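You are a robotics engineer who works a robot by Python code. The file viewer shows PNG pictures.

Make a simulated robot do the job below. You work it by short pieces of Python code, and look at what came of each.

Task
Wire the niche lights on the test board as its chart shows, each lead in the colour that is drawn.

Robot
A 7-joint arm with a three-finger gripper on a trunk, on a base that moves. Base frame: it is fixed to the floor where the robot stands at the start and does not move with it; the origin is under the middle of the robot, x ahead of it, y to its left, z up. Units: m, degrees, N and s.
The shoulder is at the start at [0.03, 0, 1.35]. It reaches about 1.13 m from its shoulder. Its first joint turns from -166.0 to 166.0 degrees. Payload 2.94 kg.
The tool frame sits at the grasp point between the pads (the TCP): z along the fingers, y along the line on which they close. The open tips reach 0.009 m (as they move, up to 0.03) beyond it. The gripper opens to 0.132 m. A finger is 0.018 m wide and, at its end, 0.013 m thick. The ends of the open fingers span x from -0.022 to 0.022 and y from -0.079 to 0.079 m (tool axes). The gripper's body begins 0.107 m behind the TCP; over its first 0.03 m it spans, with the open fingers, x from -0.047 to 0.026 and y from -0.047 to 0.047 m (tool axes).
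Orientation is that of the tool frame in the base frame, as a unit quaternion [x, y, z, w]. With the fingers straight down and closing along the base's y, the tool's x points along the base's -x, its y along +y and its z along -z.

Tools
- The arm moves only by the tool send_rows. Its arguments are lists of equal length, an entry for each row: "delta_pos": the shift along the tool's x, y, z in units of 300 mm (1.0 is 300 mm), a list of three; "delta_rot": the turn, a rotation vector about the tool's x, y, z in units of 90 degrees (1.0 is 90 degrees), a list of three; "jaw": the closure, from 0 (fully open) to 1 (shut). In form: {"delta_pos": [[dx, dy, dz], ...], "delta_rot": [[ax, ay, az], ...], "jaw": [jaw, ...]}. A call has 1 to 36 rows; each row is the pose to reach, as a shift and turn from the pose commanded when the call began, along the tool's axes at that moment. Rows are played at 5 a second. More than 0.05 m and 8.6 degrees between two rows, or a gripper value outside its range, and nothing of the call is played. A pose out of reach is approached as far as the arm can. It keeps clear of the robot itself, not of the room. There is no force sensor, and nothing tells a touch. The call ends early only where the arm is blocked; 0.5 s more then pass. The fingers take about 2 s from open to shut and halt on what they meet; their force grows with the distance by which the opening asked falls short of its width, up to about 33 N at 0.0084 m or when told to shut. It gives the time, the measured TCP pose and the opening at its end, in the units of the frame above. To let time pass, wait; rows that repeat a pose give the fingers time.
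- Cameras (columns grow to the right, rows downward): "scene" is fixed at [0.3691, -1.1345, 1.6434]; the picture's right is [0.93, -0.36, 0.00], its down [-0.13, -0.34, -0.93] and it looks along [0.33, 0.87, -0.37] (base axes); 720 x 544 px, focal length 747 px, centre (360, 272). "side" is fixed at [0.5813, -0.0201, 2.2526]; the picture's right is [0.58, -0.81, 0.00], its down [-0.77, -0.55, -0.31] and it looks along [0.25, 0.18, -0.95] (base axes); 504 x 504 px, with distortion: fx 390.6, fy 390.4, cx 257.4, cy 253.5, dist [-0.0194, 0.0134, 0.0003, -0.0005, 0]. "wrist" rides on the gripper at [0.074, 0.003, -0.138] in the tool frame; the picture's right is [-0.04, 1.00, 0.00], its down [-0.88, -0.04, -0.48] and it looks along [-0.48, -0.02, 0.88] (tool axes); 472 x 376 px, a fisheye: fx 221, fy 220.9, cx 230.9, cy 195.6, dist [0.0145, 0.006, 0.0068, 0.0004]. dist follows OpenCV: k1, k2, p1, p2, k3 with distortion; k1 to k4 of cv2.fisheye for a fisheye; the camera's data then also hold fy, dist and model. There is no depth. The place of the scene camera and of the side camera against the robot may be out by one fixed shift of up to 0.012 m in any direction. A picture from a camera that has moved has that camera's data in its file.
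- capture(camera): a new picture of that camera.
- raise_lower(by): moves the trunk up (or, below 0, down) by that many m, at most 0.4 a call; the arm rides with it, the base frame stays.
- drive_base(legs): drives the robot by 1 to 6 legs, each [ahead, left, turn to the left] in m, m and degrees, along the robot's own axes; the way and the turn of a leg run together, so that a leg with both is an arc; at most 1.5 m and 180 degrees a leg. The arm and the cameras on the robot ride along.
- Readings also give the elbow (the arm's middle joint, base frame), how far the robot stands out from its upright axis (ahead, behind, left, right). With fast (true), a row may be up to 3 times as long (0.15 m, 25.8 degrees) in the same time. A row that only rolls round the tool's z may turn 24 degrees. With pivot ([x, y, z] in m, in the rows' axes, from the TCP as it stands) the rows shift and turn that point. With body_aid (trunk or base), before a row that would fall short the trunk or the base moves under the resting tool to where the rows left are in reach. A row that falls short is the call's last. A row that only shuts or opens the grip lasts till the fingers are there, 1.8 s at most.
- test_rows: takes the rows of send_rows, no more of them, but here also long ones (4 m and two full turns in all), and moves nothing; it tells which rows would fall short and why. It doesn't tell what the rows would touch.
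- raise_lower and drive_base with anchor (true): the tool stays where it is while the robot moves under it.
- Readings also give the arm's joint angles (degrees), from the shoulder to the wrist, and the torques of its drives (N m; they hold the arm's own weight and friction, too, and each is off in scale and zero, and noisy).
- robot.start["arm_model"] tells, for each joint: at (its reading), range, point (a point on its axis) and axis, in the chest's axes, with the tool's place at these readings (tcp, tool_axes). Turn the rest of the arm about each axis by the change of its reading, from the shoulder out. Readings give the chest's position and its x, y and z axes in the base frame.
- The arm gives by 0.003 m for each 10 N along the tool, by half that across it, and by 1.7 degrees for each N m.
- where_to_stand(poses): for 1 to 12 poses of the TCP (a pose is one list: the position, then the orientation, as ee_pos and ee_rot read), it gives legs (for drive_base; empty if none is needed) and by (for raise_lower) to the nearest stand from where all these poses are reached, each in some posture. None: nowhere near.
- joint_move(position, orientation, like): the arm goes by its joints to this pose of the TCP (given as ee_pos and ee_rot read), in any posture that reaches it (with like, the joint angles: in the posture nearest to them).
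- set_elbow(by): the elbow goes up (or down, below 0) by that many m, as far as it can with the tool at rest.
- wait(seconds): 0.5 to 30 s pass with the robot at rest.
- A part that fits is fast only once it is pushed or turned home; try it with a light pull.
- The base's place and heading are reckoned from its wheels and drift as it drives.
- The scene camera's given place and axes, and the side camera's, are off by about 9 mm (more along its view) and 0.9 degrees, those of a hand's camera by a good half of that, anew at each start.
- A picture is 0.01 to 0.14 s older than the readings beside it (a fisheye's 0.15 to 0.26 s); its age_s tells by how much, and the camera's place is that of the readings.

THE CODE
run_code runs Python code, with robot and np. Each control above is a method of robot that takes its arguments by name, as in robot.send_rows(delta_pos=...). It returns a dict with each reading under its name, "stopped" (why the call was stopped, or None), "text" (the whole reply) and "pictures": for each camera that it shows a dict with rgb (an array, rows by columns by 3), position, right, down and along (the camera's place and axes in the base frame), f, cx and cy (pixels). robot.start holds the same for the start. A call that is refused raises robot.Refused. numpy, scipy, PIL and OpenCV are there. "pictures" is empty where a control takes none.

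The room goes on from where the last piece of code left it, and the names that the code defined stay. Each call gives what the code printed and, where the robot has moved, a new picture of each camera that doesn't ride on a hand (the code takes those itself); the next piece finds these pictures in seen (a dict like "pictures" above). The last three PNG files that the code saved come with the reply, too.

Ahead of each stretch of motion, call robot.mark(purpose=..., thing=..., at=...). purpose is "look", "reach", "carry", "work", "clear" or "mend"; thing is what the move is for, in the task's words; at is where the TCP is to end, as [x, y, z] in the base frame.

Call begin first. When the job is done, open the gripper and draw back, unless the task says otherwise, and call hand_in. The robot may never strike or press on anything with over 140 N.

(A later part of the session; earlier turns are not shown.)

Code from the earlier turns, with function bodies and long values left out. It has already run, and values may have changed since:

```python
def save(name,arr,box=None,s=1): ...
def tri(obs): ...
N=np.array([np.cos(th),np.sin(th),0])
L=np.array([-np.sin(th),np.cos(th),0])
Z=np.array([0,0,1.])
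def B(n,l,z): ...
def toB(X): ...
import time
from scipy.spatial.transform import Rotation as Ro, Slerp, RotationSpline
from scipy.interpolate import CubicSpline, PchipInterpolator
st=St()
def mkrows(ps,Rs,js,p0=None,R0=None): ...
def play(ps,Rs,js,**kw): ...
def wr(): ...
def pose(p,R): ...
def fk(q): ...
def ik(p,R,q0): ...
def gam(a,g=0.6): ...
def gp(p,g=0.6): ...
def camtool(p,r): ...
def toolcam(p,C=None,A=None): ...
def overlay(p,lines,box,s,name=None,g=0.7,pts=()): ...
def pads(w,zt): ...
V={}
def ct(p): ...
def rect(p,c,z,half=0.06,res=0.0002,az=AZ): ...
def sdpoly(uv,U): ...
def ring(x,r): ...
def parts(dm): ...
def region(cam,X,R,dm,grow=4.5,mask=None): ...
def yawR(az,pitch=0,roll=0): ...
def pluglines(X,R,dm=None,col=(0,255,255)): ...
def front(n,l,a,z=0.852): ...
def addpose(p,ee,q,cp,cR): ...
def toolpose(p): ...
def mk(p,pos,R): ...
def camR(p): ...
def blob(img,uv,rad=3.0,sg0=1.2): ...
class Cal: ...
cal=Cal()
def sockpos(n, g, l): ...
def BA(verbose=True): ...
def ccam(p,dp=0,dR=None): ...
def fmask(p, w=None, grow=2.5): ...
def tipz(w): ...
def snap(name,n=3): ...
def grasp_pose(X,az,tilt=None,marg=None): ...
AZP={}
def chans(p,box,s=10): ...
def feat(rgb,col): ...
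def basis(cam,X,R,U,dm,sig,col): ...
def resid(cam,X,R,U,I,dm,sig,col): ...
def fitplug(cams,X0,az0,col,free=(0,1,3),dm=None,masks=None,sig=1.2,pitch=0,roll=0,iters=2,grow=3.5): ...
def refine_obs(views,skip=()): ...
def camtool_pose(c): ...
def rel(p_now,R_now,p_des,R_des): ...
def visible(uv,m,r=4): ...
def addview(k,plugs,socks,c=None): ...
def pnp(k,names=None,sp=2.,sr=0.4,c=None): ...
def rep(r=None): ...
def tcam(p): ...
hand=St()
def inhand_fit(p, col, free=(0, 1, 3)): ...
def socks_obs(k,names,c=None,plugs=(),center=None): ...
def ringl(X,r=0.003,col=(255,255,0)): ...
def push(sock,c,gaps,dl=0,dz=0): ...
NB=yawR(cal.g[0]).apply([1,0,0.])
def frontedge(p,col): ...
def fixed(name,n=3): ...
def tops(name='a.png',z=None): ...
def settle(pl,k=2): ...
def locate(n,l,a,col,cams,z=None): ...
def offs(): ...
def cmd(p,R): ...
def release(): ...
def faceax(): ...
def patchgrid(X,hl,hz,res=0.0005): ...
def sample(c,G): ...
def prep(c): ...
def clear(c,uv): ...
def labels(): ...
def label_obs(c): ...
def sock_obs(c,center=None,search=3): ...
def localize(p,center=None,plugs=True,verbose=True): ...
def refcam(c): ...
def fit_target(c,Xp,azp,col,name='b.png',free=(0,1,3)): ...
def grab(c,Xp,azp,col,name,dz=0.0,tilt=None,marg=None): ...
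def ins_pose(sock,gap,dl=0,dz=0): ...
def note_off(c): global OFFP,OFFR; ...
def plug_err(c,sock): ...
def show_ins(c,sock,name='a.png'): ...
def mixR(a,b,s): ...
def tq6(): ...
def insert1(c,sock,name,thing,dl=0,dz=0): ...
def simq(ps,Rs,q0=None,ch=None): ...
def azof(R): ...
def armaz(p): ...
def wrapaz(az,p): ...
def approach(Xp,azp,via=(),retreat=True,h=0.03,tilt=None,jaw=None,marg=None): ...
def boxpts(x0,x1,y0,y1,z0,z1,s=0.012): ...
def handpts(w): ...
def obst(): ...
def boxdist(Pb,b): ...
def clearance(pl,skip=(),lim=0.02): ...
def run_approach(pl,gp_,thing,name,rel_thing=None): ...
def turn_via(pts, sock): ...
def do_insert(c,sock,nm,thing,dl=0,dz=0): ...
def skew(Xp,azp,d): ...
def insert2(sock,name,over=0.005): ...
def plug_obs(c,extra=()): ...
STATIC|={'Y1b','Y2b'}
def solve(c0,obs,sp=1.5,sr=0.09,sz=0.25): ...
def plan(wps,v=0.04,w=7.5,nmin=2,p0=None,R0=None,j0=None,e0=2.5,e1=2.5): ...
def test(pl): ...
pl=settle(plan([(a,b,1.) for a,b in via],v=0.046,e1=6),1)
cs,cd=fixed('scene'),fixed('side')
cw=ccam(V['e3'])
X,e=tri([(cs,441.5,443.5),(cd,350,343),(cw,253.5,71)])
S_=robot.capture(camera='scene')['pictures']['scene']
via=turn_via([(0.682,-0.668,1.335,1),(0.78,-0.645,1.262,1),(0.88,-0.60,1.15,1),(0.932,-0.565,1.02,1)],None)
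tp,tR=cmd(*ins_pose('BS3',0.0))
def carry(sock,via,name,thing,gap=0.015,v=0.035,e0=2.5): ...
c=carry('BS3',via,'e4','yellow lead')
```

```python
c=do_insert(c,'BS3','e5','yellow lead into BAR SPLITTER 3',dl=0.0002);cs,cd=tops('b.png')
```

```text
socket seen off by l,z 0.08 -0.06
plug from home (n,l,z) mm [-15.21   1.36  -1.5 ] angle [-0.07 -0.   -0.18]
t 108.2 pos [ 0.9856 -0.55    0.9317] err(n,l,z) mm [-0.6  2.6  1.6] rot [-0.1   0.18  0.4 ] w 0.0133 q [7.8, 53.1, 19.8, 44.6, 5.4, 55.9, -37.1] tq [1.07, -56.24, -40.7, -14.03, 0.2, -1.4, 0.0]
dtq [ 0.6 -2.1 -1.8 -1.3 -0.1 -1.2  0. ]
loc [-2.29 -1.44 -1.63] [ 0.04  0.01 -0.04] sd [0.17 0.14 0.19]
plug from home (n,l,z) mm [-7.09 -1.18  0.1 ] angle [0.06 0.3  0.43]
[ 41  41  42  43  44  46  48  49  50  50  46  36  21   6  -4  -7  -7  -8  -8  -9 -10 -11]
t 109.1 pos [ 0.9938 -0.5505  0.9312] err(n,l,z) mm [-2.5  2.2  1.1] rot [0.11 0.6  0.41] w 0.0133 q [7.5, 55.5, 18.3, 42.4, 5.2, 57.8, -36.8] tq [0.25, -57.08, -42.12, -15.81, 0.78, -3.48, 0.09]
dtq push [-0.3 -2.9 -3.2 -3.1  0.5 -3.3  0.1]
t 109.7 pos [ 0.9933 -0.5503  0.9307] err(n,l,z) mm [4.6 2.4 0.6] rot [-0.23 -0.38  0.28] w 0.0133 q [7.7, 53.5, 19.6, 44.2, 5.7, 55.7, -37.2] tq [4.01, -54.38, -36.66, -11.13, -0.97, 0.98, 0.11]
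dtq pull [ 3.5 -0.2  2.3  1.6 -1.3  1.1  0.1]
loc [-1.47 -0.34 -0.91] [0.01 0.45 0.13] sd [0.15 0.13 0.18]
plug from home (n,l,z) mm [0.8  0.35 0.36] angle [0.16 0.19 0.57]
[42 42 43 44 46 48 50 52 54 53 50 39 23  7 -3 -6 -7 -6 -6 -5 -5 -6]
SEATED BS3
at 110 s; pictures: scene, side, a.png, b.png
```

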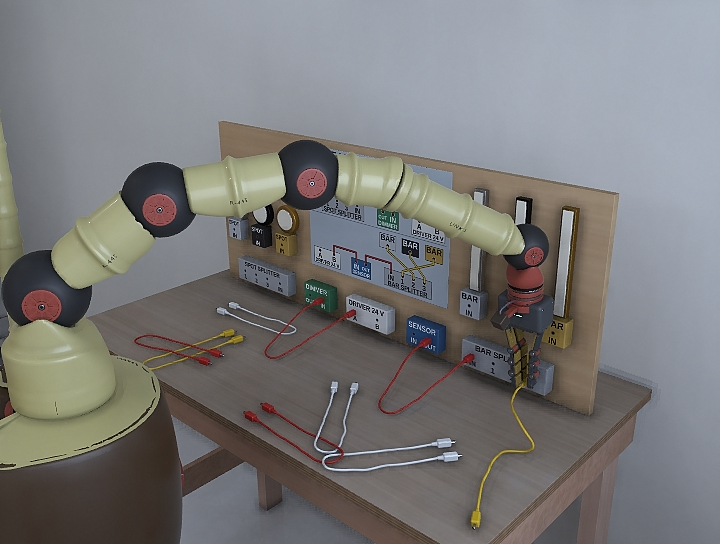

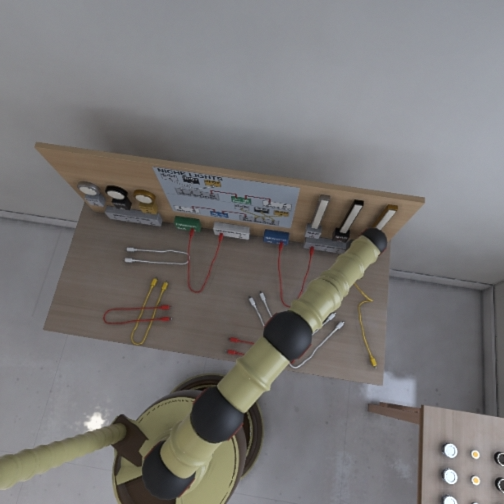

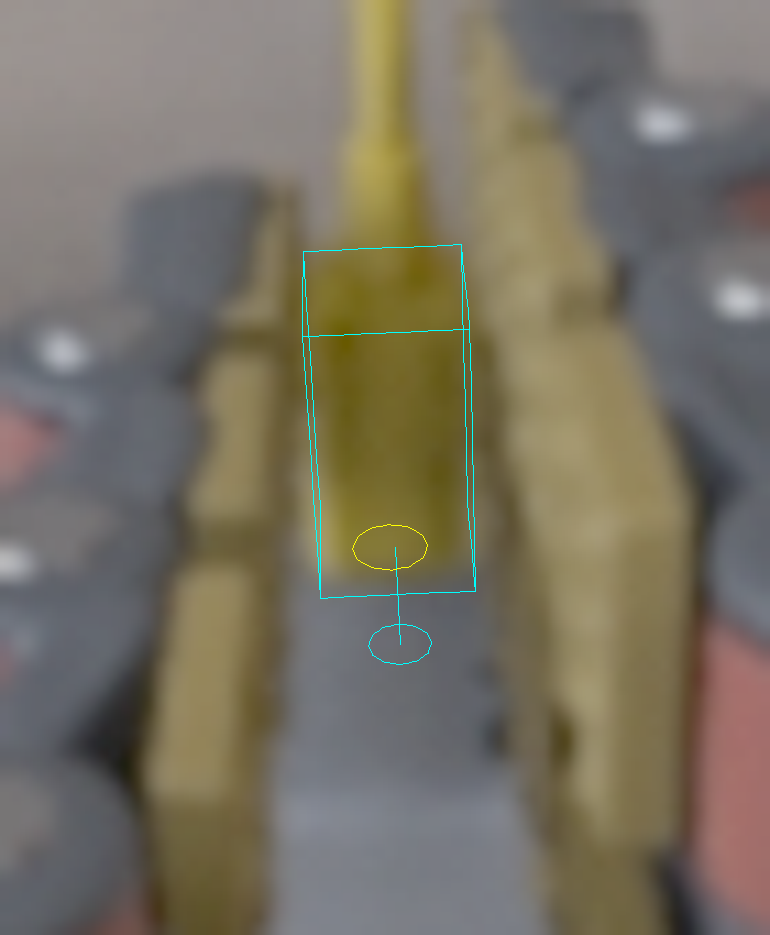

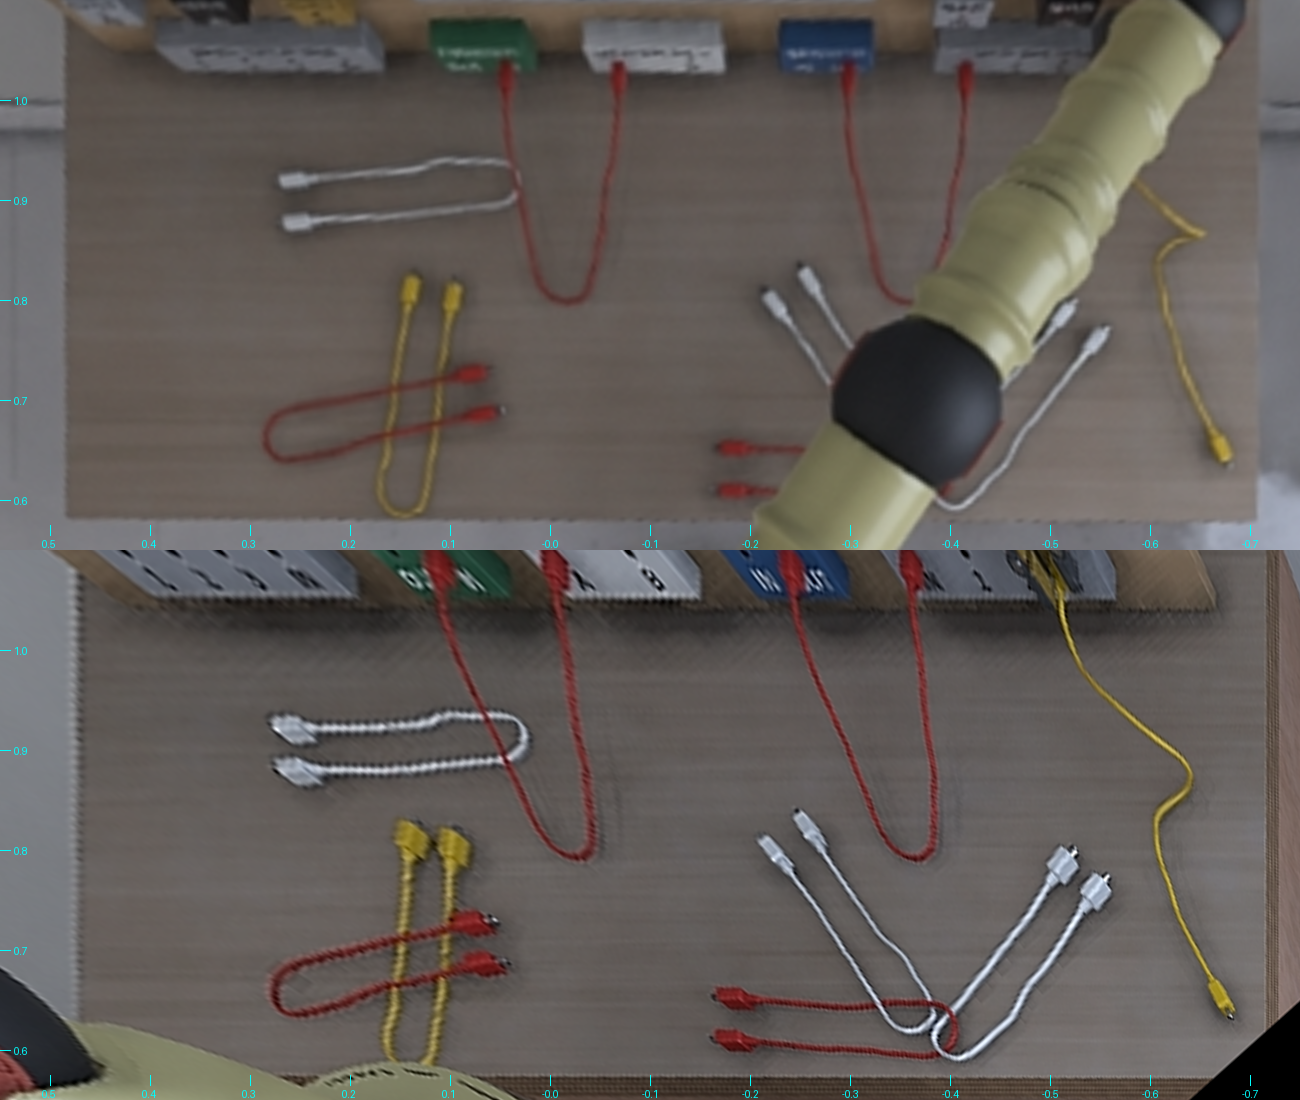

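```python
OFFP=B(-0.0006,-0.0012,0.001);OFFR=Ro.from_rotvec(B(0.1,0.0,-0.1),degrees=True)
azp=AZP['W2a'];Xp=cal.P['W2a']+yawR(azp).apply([0.012,0,0])
pl,gp_,ok=approach(Xp,azp-1,via=[B(0.87,-0.40,0.975)]);clearance(pl)
STATIC.discard('W2a')
if ok:
    c=run_approach(pl,gp_,'white lead','f1','yellow lead');Xp,azp=fit_target(c,Xp,azp,'W')
```

```text
15 every row is in reach
q end [[ -7.6   8.9  45.6  95.9  15.3  25.8 -67.4   0. ]
 [ -8.2  12.   47.3  93.9  16.8  23.  -68.5   0. ]]
clearance {'BS': (0.0076, 0), 'barB': (0.0163, 0), 'barG': (0.018, 0), 'barGlamp': (0.0144, 0), 'plug BS3': (0.0066, 0)}
t 114.4 pos [ 0.7801 -0.2368  0.9126] err(n,l,z) mm [0.3 0.5 1.1] rot [-0.18  0.22 -0.08] w 0.0274 q [-7.9, 7.9, 46.2, 95.5, 14.5, 26.2, -66.3] tq [0.82, -31.28, -30.69, -7.65, 0.24, 0.16, -0.05]
loc [ 0.01  1.67 -1.48] [-0.01 -0.08  0.03] sd [0.26 0.14 0.19]
SENIN(-0.1,-0.0) BS1(0.0,0.1) SENOUT_t(0.1,0.1) BSIN_t(0.1,-0.1) BS1_b(0.2,-0.1) R3a(0.0,-0.2) R1b(-0.3,0.2) R3b(0.3,-0.5) Y2b(0.2,0.5) R1a(-0.3,-0.1) Y2a(-0.2,-0.0)
off (array([-0.5996, -1.9927,  0.5566]), array([ 0.2591, -0.101 ,  0.0039]))
target moved [0.1 0.1 0. ] 0.6 fit 7.54 [0. 0.]
at 114 s; pictures: scene, side, a.png, b.png
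```

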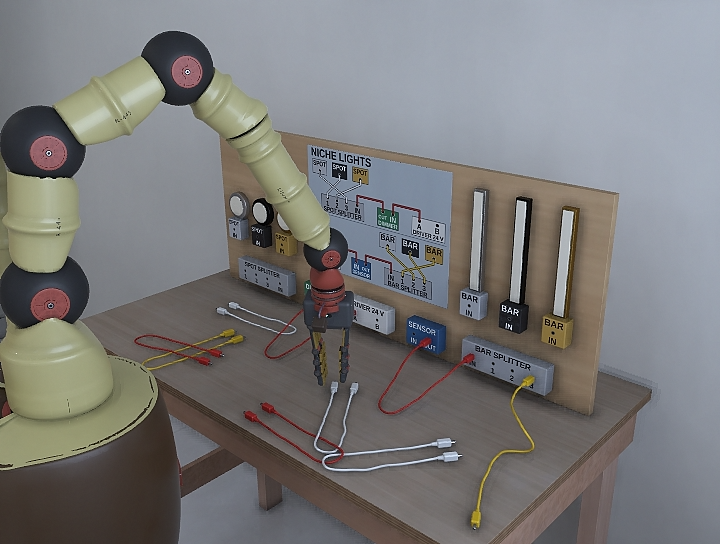

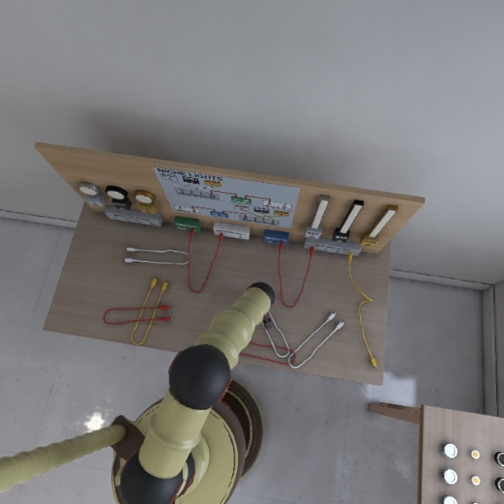

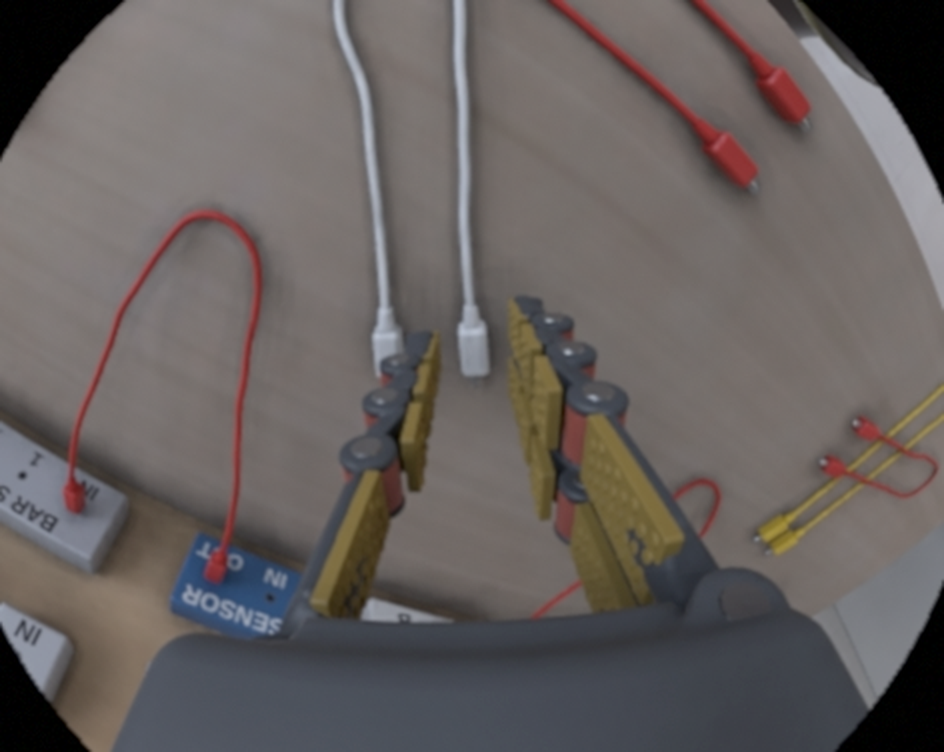

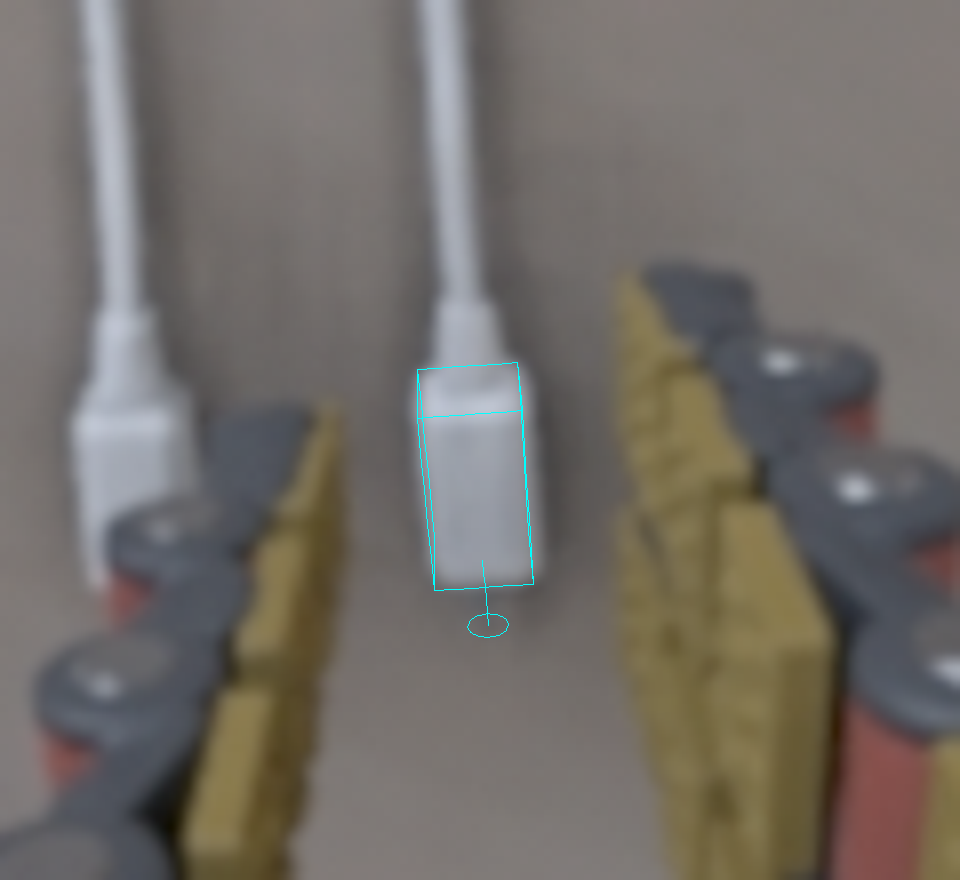

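```python
c=grab(c,*skew(Xp,azp,-1),'W','f2');note_off(c)
if 0.012<st.last['gripper_width']<0.0137:
    via=turn_via([(0.78,-0.24,0.94,0.0),(0.765,-0.28,1.12,0.1),(0.765,-0.27,1.385,0.5)],None)
    pl=settle(plan([(a,b,1.) for a,b in via],v=0.035,e1=4),0)
    if test(pl):
        robot.mark(purpose='carry',thing='white lead',at=ins_pose('SS1',0)[0].tolist());play(*pl);rep();p=snap('f3',3);print(frontedge(p,'W'));save('b.png',gam(p['rgb'],0.8),None,2)
for k in('W2b','R3a','R3b'):STATIC.discard(k)
```

```text
t 116.7 pos [ 0.7844 -0.2351  0.8815] err(n,l,z) mm [0.7 0.9 0.2] rot [-0.15  0.07  0.2 ] w 0.0132 q [-7.9, 10.9, 48.0, 93.3, 16.9, 23.8, -69.6] tq [0.33, -32.82, -30.18, -7.29, 0.15, -0.04, 0.0]
loc [-0.99  0.39 -0.97] [ 0.08 -0.04 -0.05] sd [0.2  0.14 0.17]
SENIN_b(0.0,0.1) BSIN_t(0.1,-0.2) R3a(0.1,-0.2) R1b(-0.3,0.0) R3b(0.2,-0.1) Y2b(0.6,0.6) W2b(-0.2,0.7) R1a(-0.4,-0.2) Y2a(-0.2,-0.8)
at grasp [-0.77 -0.81 -0.26]
in hand [-25.1508   0.0752  30.9224] yaw [ 179.8958   -8.2192 -179.8212]
[79 78 78 78 78 79 80 81 81 82 83 84 84 84 80 74 70 70 70 69 69 68]
off (array([ 0.1736, -1.1855,  0.8197]), array([ 0.0682,  0.0345, -0.1726]))
16 every row is in reach
t 120.6 pos [ 0.7641 -0.2679  1.3858] err(n,l,z) mm [-1.1  3.3 -0. ] rot [-0.2  -0.06  0.1 ] w 0.0132 q [-4.5, -6.7, 16.8, 82.8, 5.0, 80.9, -40.0] tq [0.68, -23.1, -27.62, -13.27, 0.28, -0.27, -0.03]
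[ 74  75  76  76  76  78  81  84  88  92  95  96  97 100 108 112 111 108 109 113 120 127]
at 121 s; pictures: scene, side, a.png, b.png
```

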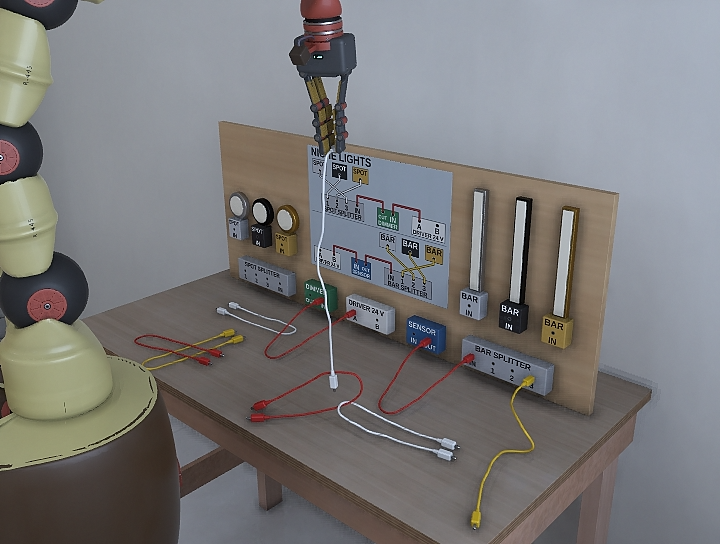

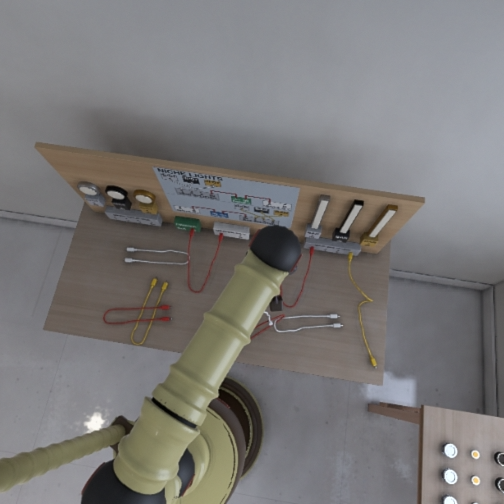

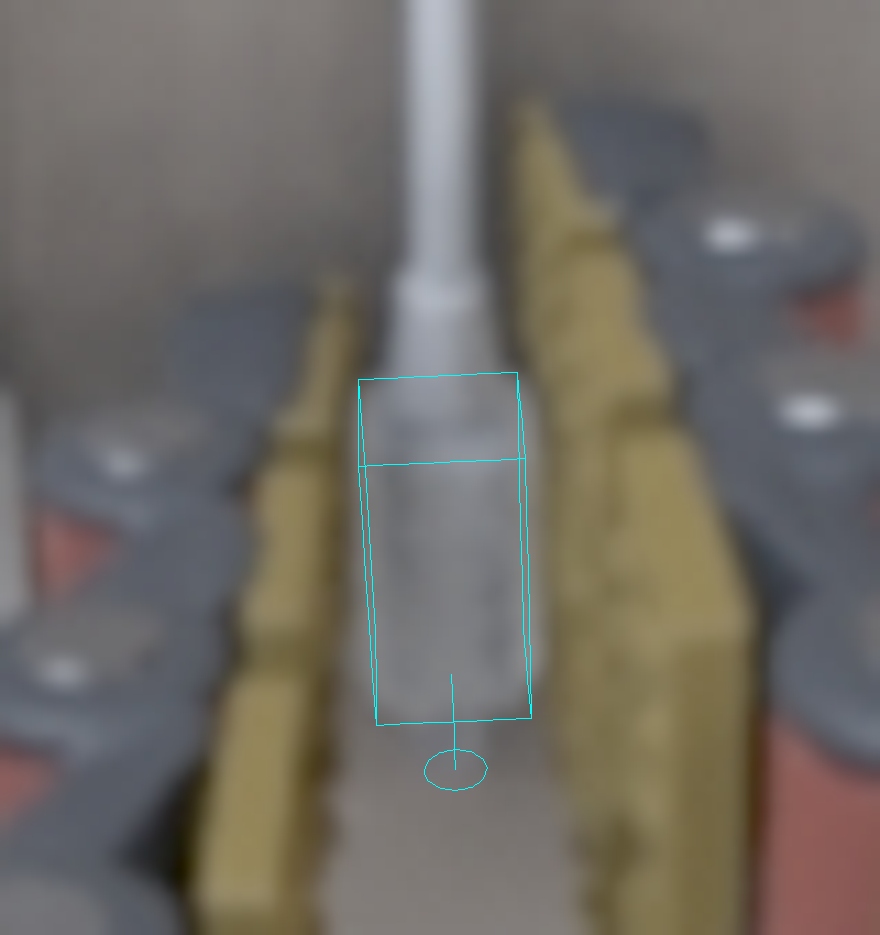

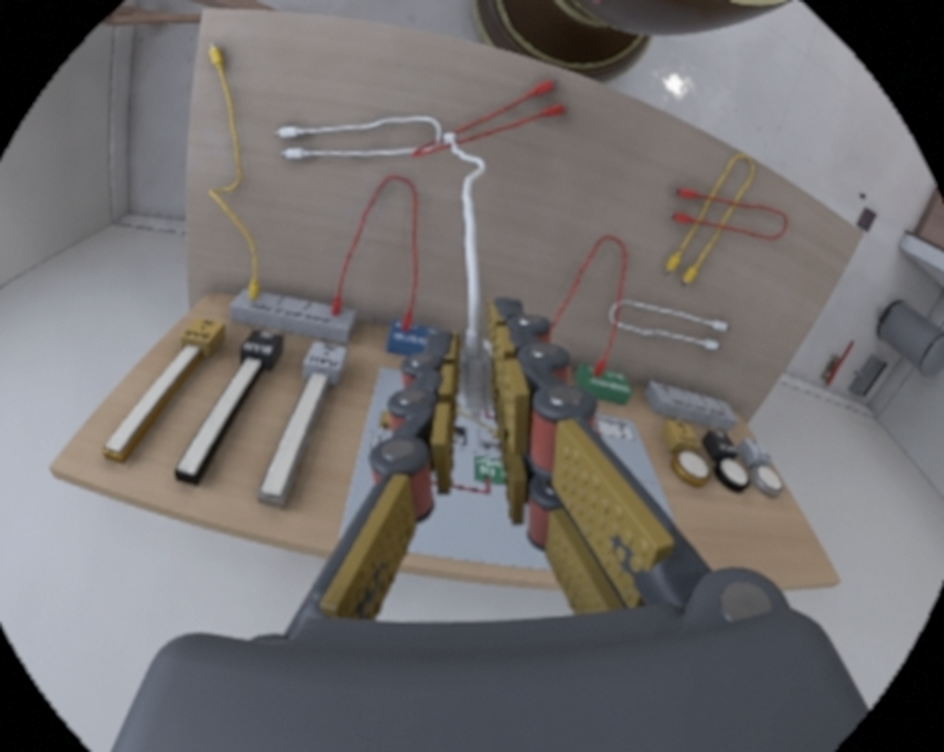

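```python
time.sleep(1)
cs,cd=tops('b.png');p=snap('f3',3);cw=ccam(p)
save('a.png',cs['rgb'],(235,340,415,450),7);save('c.png',p['rgb'],(130,30,300,110),8)
```

```text
at 121 s; pictures: b.png, a.png, c.png
```

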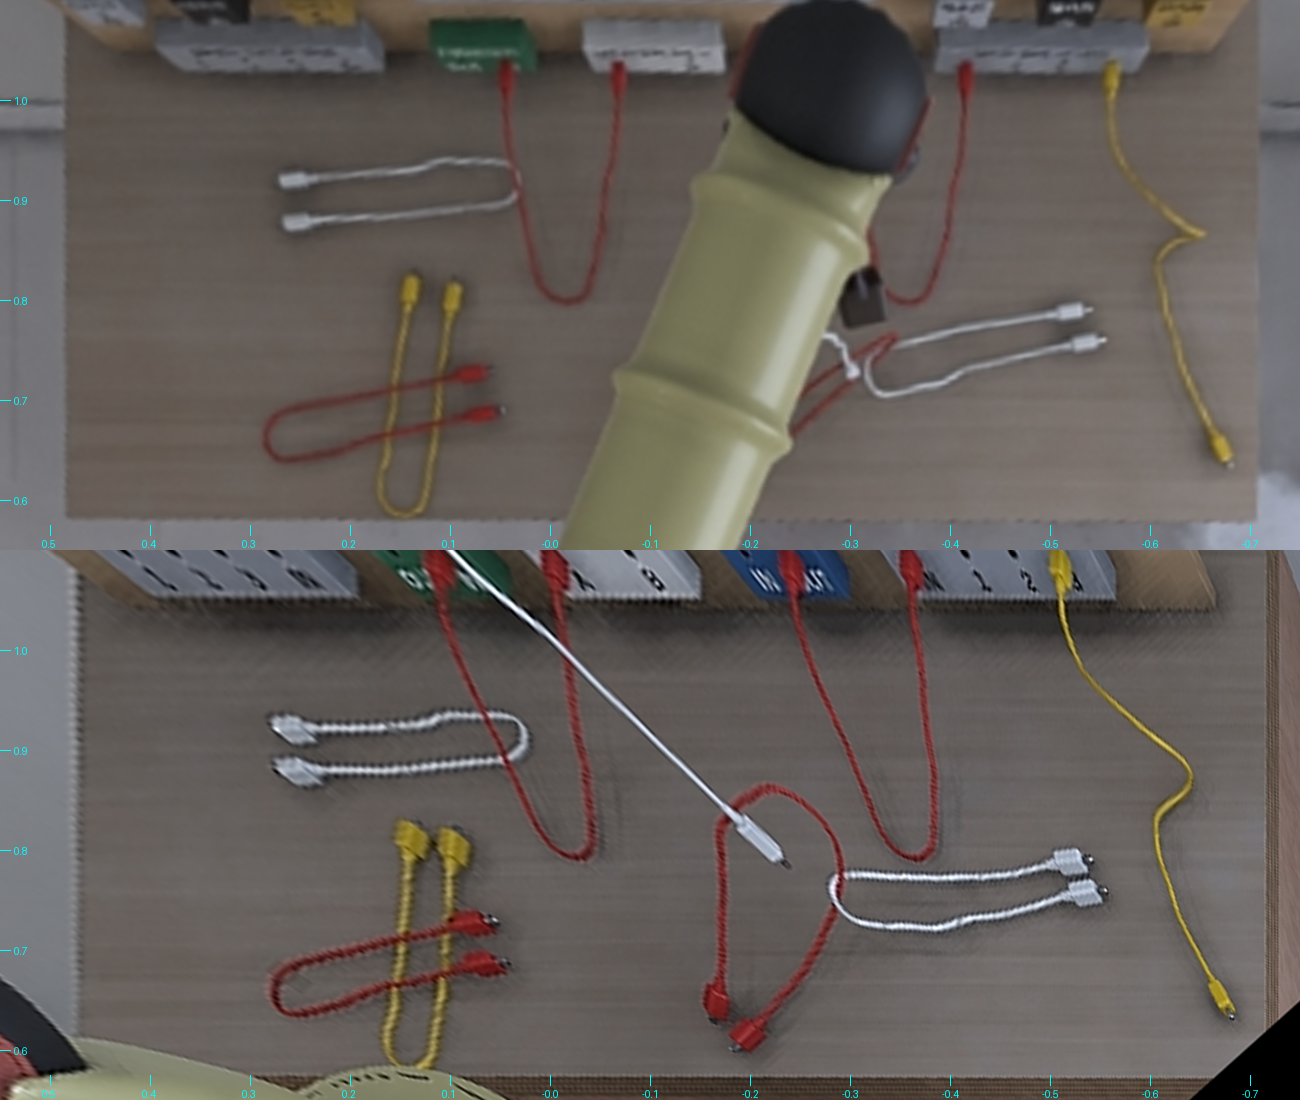

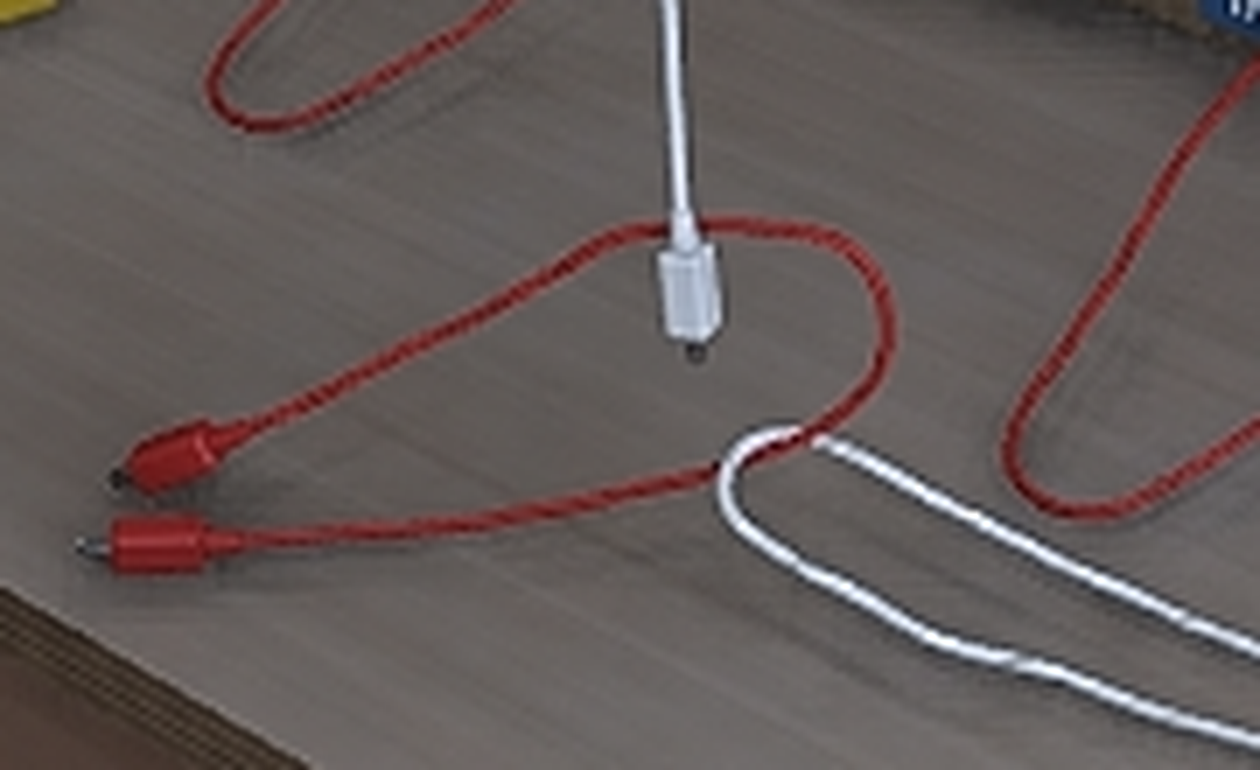

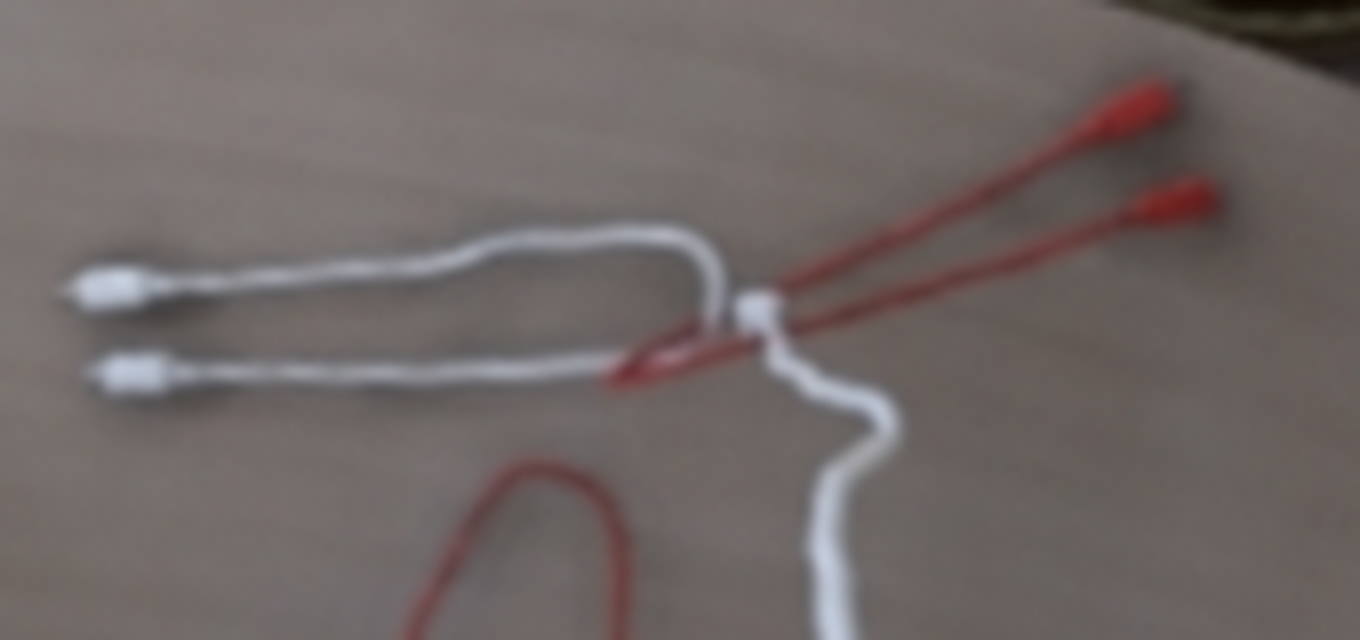

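```python
via=turn_via([(0.725,-0.255,1.39,0.3),(0.72,-0.14,1.395,0.8)],None)
pl=settle(plan([(a,b,1.) for a,b in via],v=0.025,e1=3),0)
if test(pl):
    play(*pl);rep();time.sleep(0.5);cs,cd=tops('b.png');save('a.png',cs['rgb'],(235,340,415,450),7)
```

```text
9 every row is in reach
t 122.9 pos [ 0.7196 -0.1385  1.3965] err(n,l,z) mm [-0.5  2.7  0.7] rot [-0.38  0.08  0.21] w 0.0132 q [-21.0, -17.0, 17.1, 91.7, 1.0, 80.2, -8.8] tq [0.56, -14.82, -24.65, -13.97, 0.19, -0.17, -0.04]
at 124 s; pictures: scene, side, b.png, a.png
```

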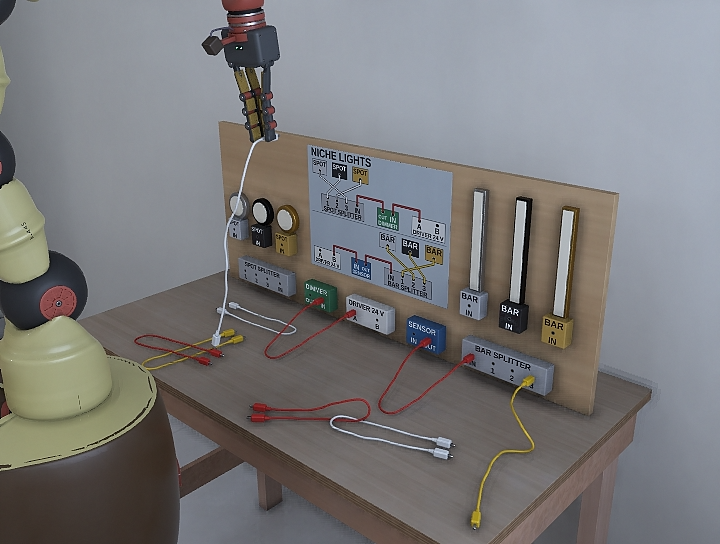

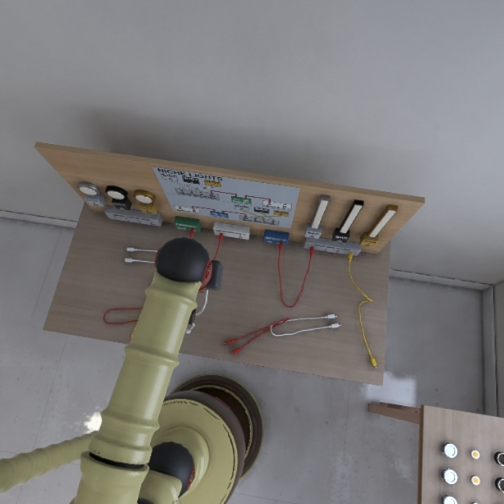

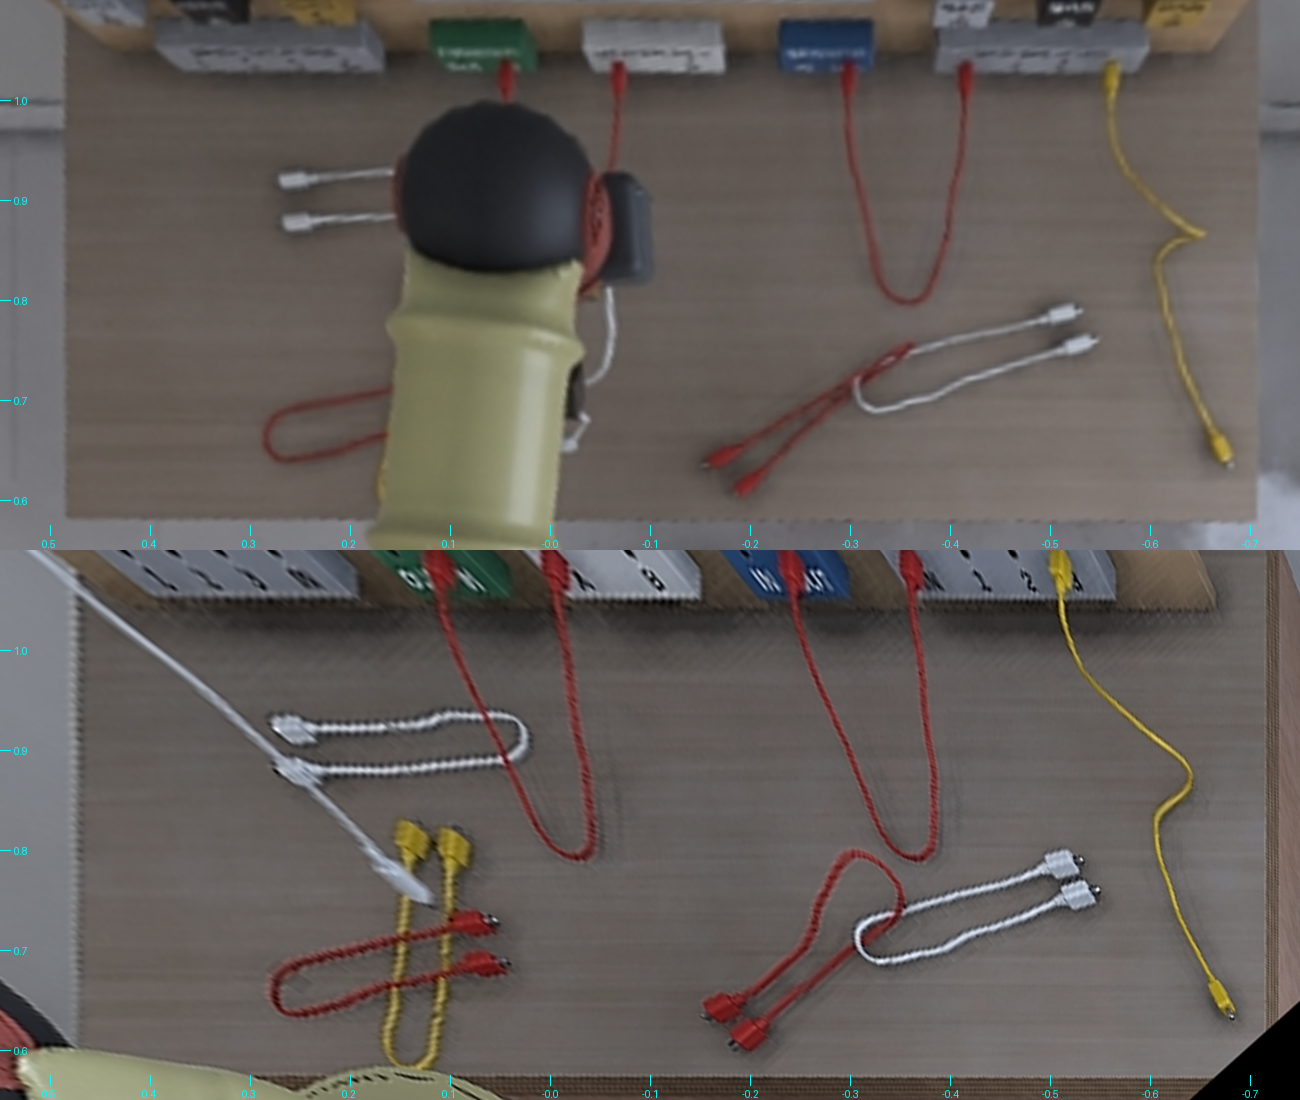

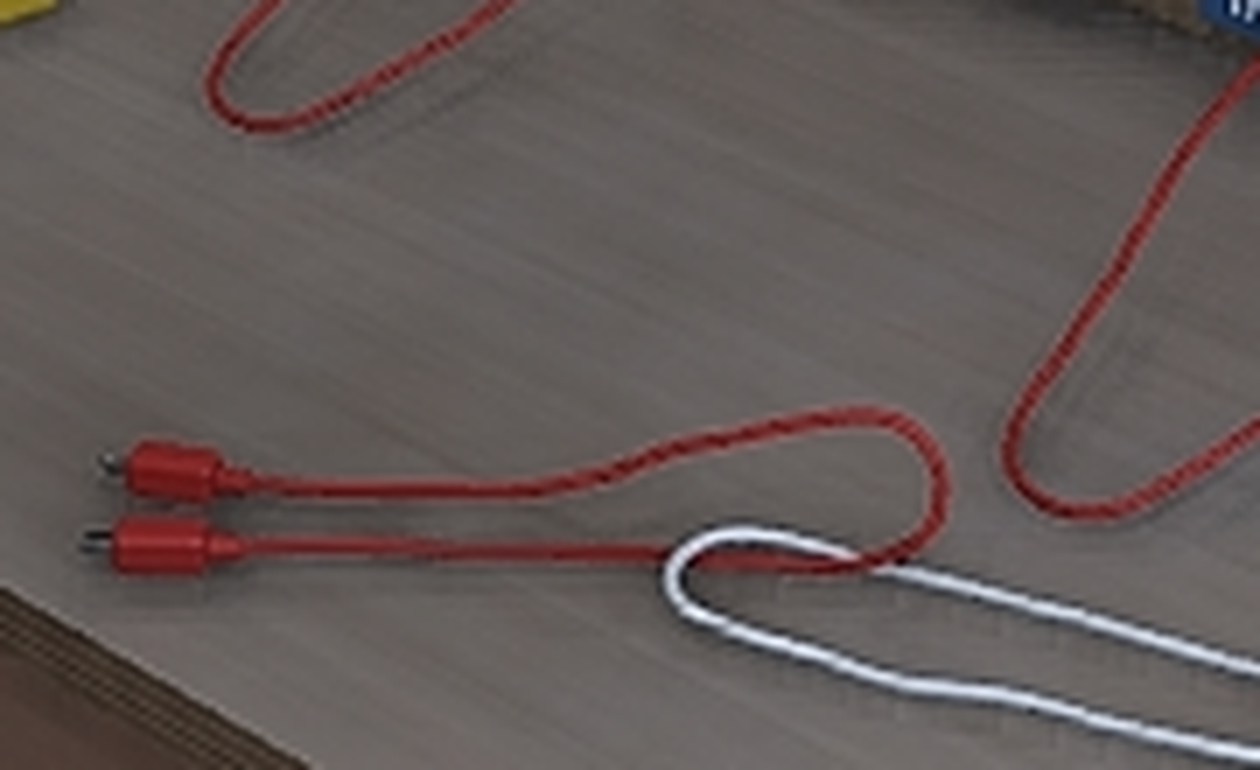

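```python
for k in('W3a','W3b'):STATIC.discard(k)
via=turn_via([(0.735,0.1,1.39,1),(0.71,0.37,1.375,1)],None)
pl=settle(plan([(a,b,1.) for a,b in via],v=0.04,e0=5,e1=6),0)
if test(pl):
    play(*pl);rep();time.sleep(3.2);cs,cd=fixed('scene'),fixed('side');p=snap('f4',3);save('a.png',p['rgb'],None,2)
```

```text
17 every row is in reach
t 130.5 pos [0.7104 0.3719 1.375 ] err(n,l,z) mm [ 0.3  3.1 -0.8] rot [-0.18 -0.13  0.22] w 0.0132 q [-77.7, 14.2, 12.1, 62.6, -6.4, 85.9, 51.8] tq [0.81, -35.6, -33.1, -13.64, -0.11, -0.03, -0.02]
at 134 s; pictures: scene, side, a.png
```

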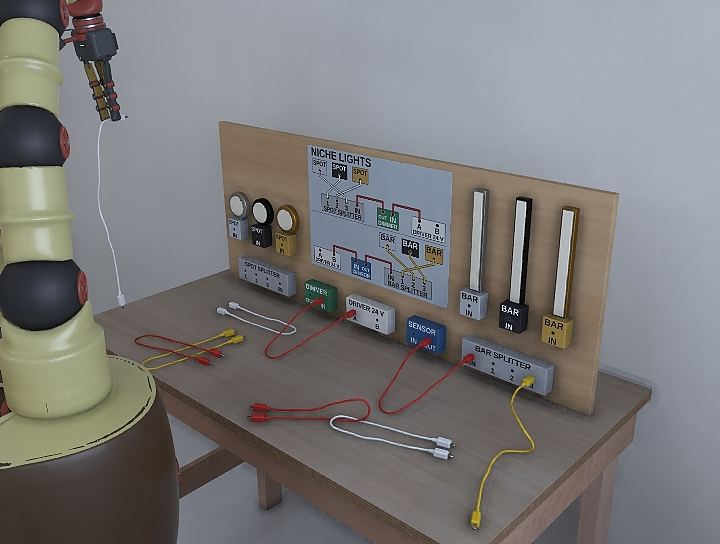

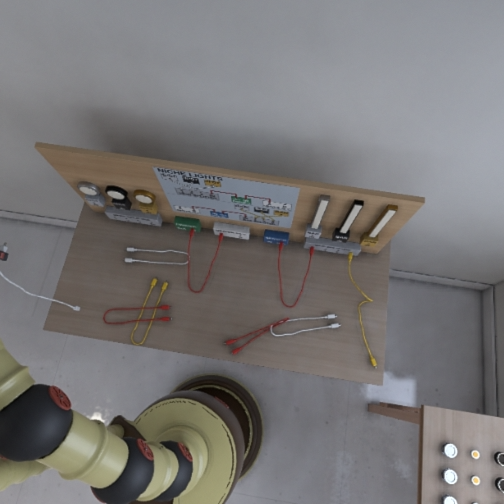

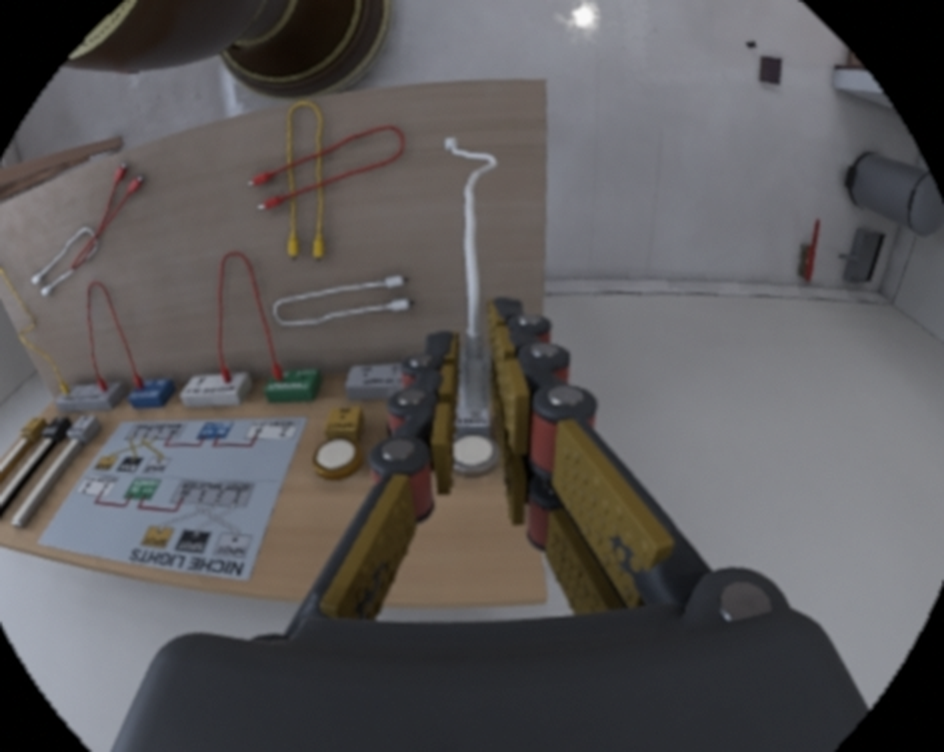

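```python
cw=ccam(V['f4']);X,e=tri([(cs,121,299.5),(cd,76.5,308),(cw,225,72)]);print(toB(X),e)
dn,dl_,dz_=toB(X-np.array(st.last['ee_pos']))
OFFP=B(-0.001,-0.003,0.0005);OFFR=Ro.from_rotvec(B(0.15,0.1,-0.15),degrees=True)
td=(0.64-dn,0.378-dl_,0.8475+0.024-dz_+0.005);print(td)
via=turn_via([(*td,1),(td[0]+0.095,td[1]-0.008,td[2]-0.07,1),(0.88,0.365,1.15,1),(0.932,0.34,1.02,1)],None)
tp,tR=cmd(*ins_pose('SS1',0.0));clearance(plan([(a,b,1.) for a,b in via]+[(tp-NB*0.037,tR,1.),(tp,tR,1.)]))
if max(e)<0.01: c=carry('SS1',via,'f5','white lead')
```

```text
[0.6663 0.3551 0.9234] [0.0003, 0.0009, 0.0011]
(np.float64(0.6840888118801132), np.float64(0.3948697387787946), np.float64(1.3281342128060598))
clearance {'SS': (0.0032, 17), 'spS': (0.0102, 17), 'spSlamp': (0.0059, 17), 'spBlamp': (0.009, 17), 'spB': (0.0141, 17)}
21 every row is in reach
t 139.6 pos [0.978  0.3276 0.9281] err(n,l,z) mm [ 2.   0.5 -1. ] rot [-0.28 -0.09 -0.03] w 0.0132 q [-60.1, 49.6, 21.4, 49.7, -6.0, 52.3, 37.4] tq [0.77, -53.41, -38.43, -12.73, -0.07, -0.16, -0.04]
loc [ 0.13  0.35 -0.93] [ 0.04 -0.01  0.16] sd [0.18 0.14 0.2 ]
SS1(-0.1,-0.0) SS3(-0.1,-0.0) SSIN(-0.0,-0.0) DIMOUT(-0.7,-0.3) spG(-0.2,0.1) SS3_t(0.4,-0.0) SSIN_t(0.4,-0.0) SSIN_b(0.3,0.1) DIMOUT_t(0.4,0.1) spG_b(0.4,0.1)
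off (array([-1.0539, -1.289 ,  2.0408]), array([ 0.3361,  0.1862, -0.1682]))
plug from home (n,l,z) mm [-14.9   -1.79  -1.49] angle [-0.19 -0.09  0.02]
[70 72 74 77 80 82 84 86 88 90 92 93 93 90 80 68 60 58 61 65 72 77]
at 140 s; pictures: scene, side, a.png, b.png
```

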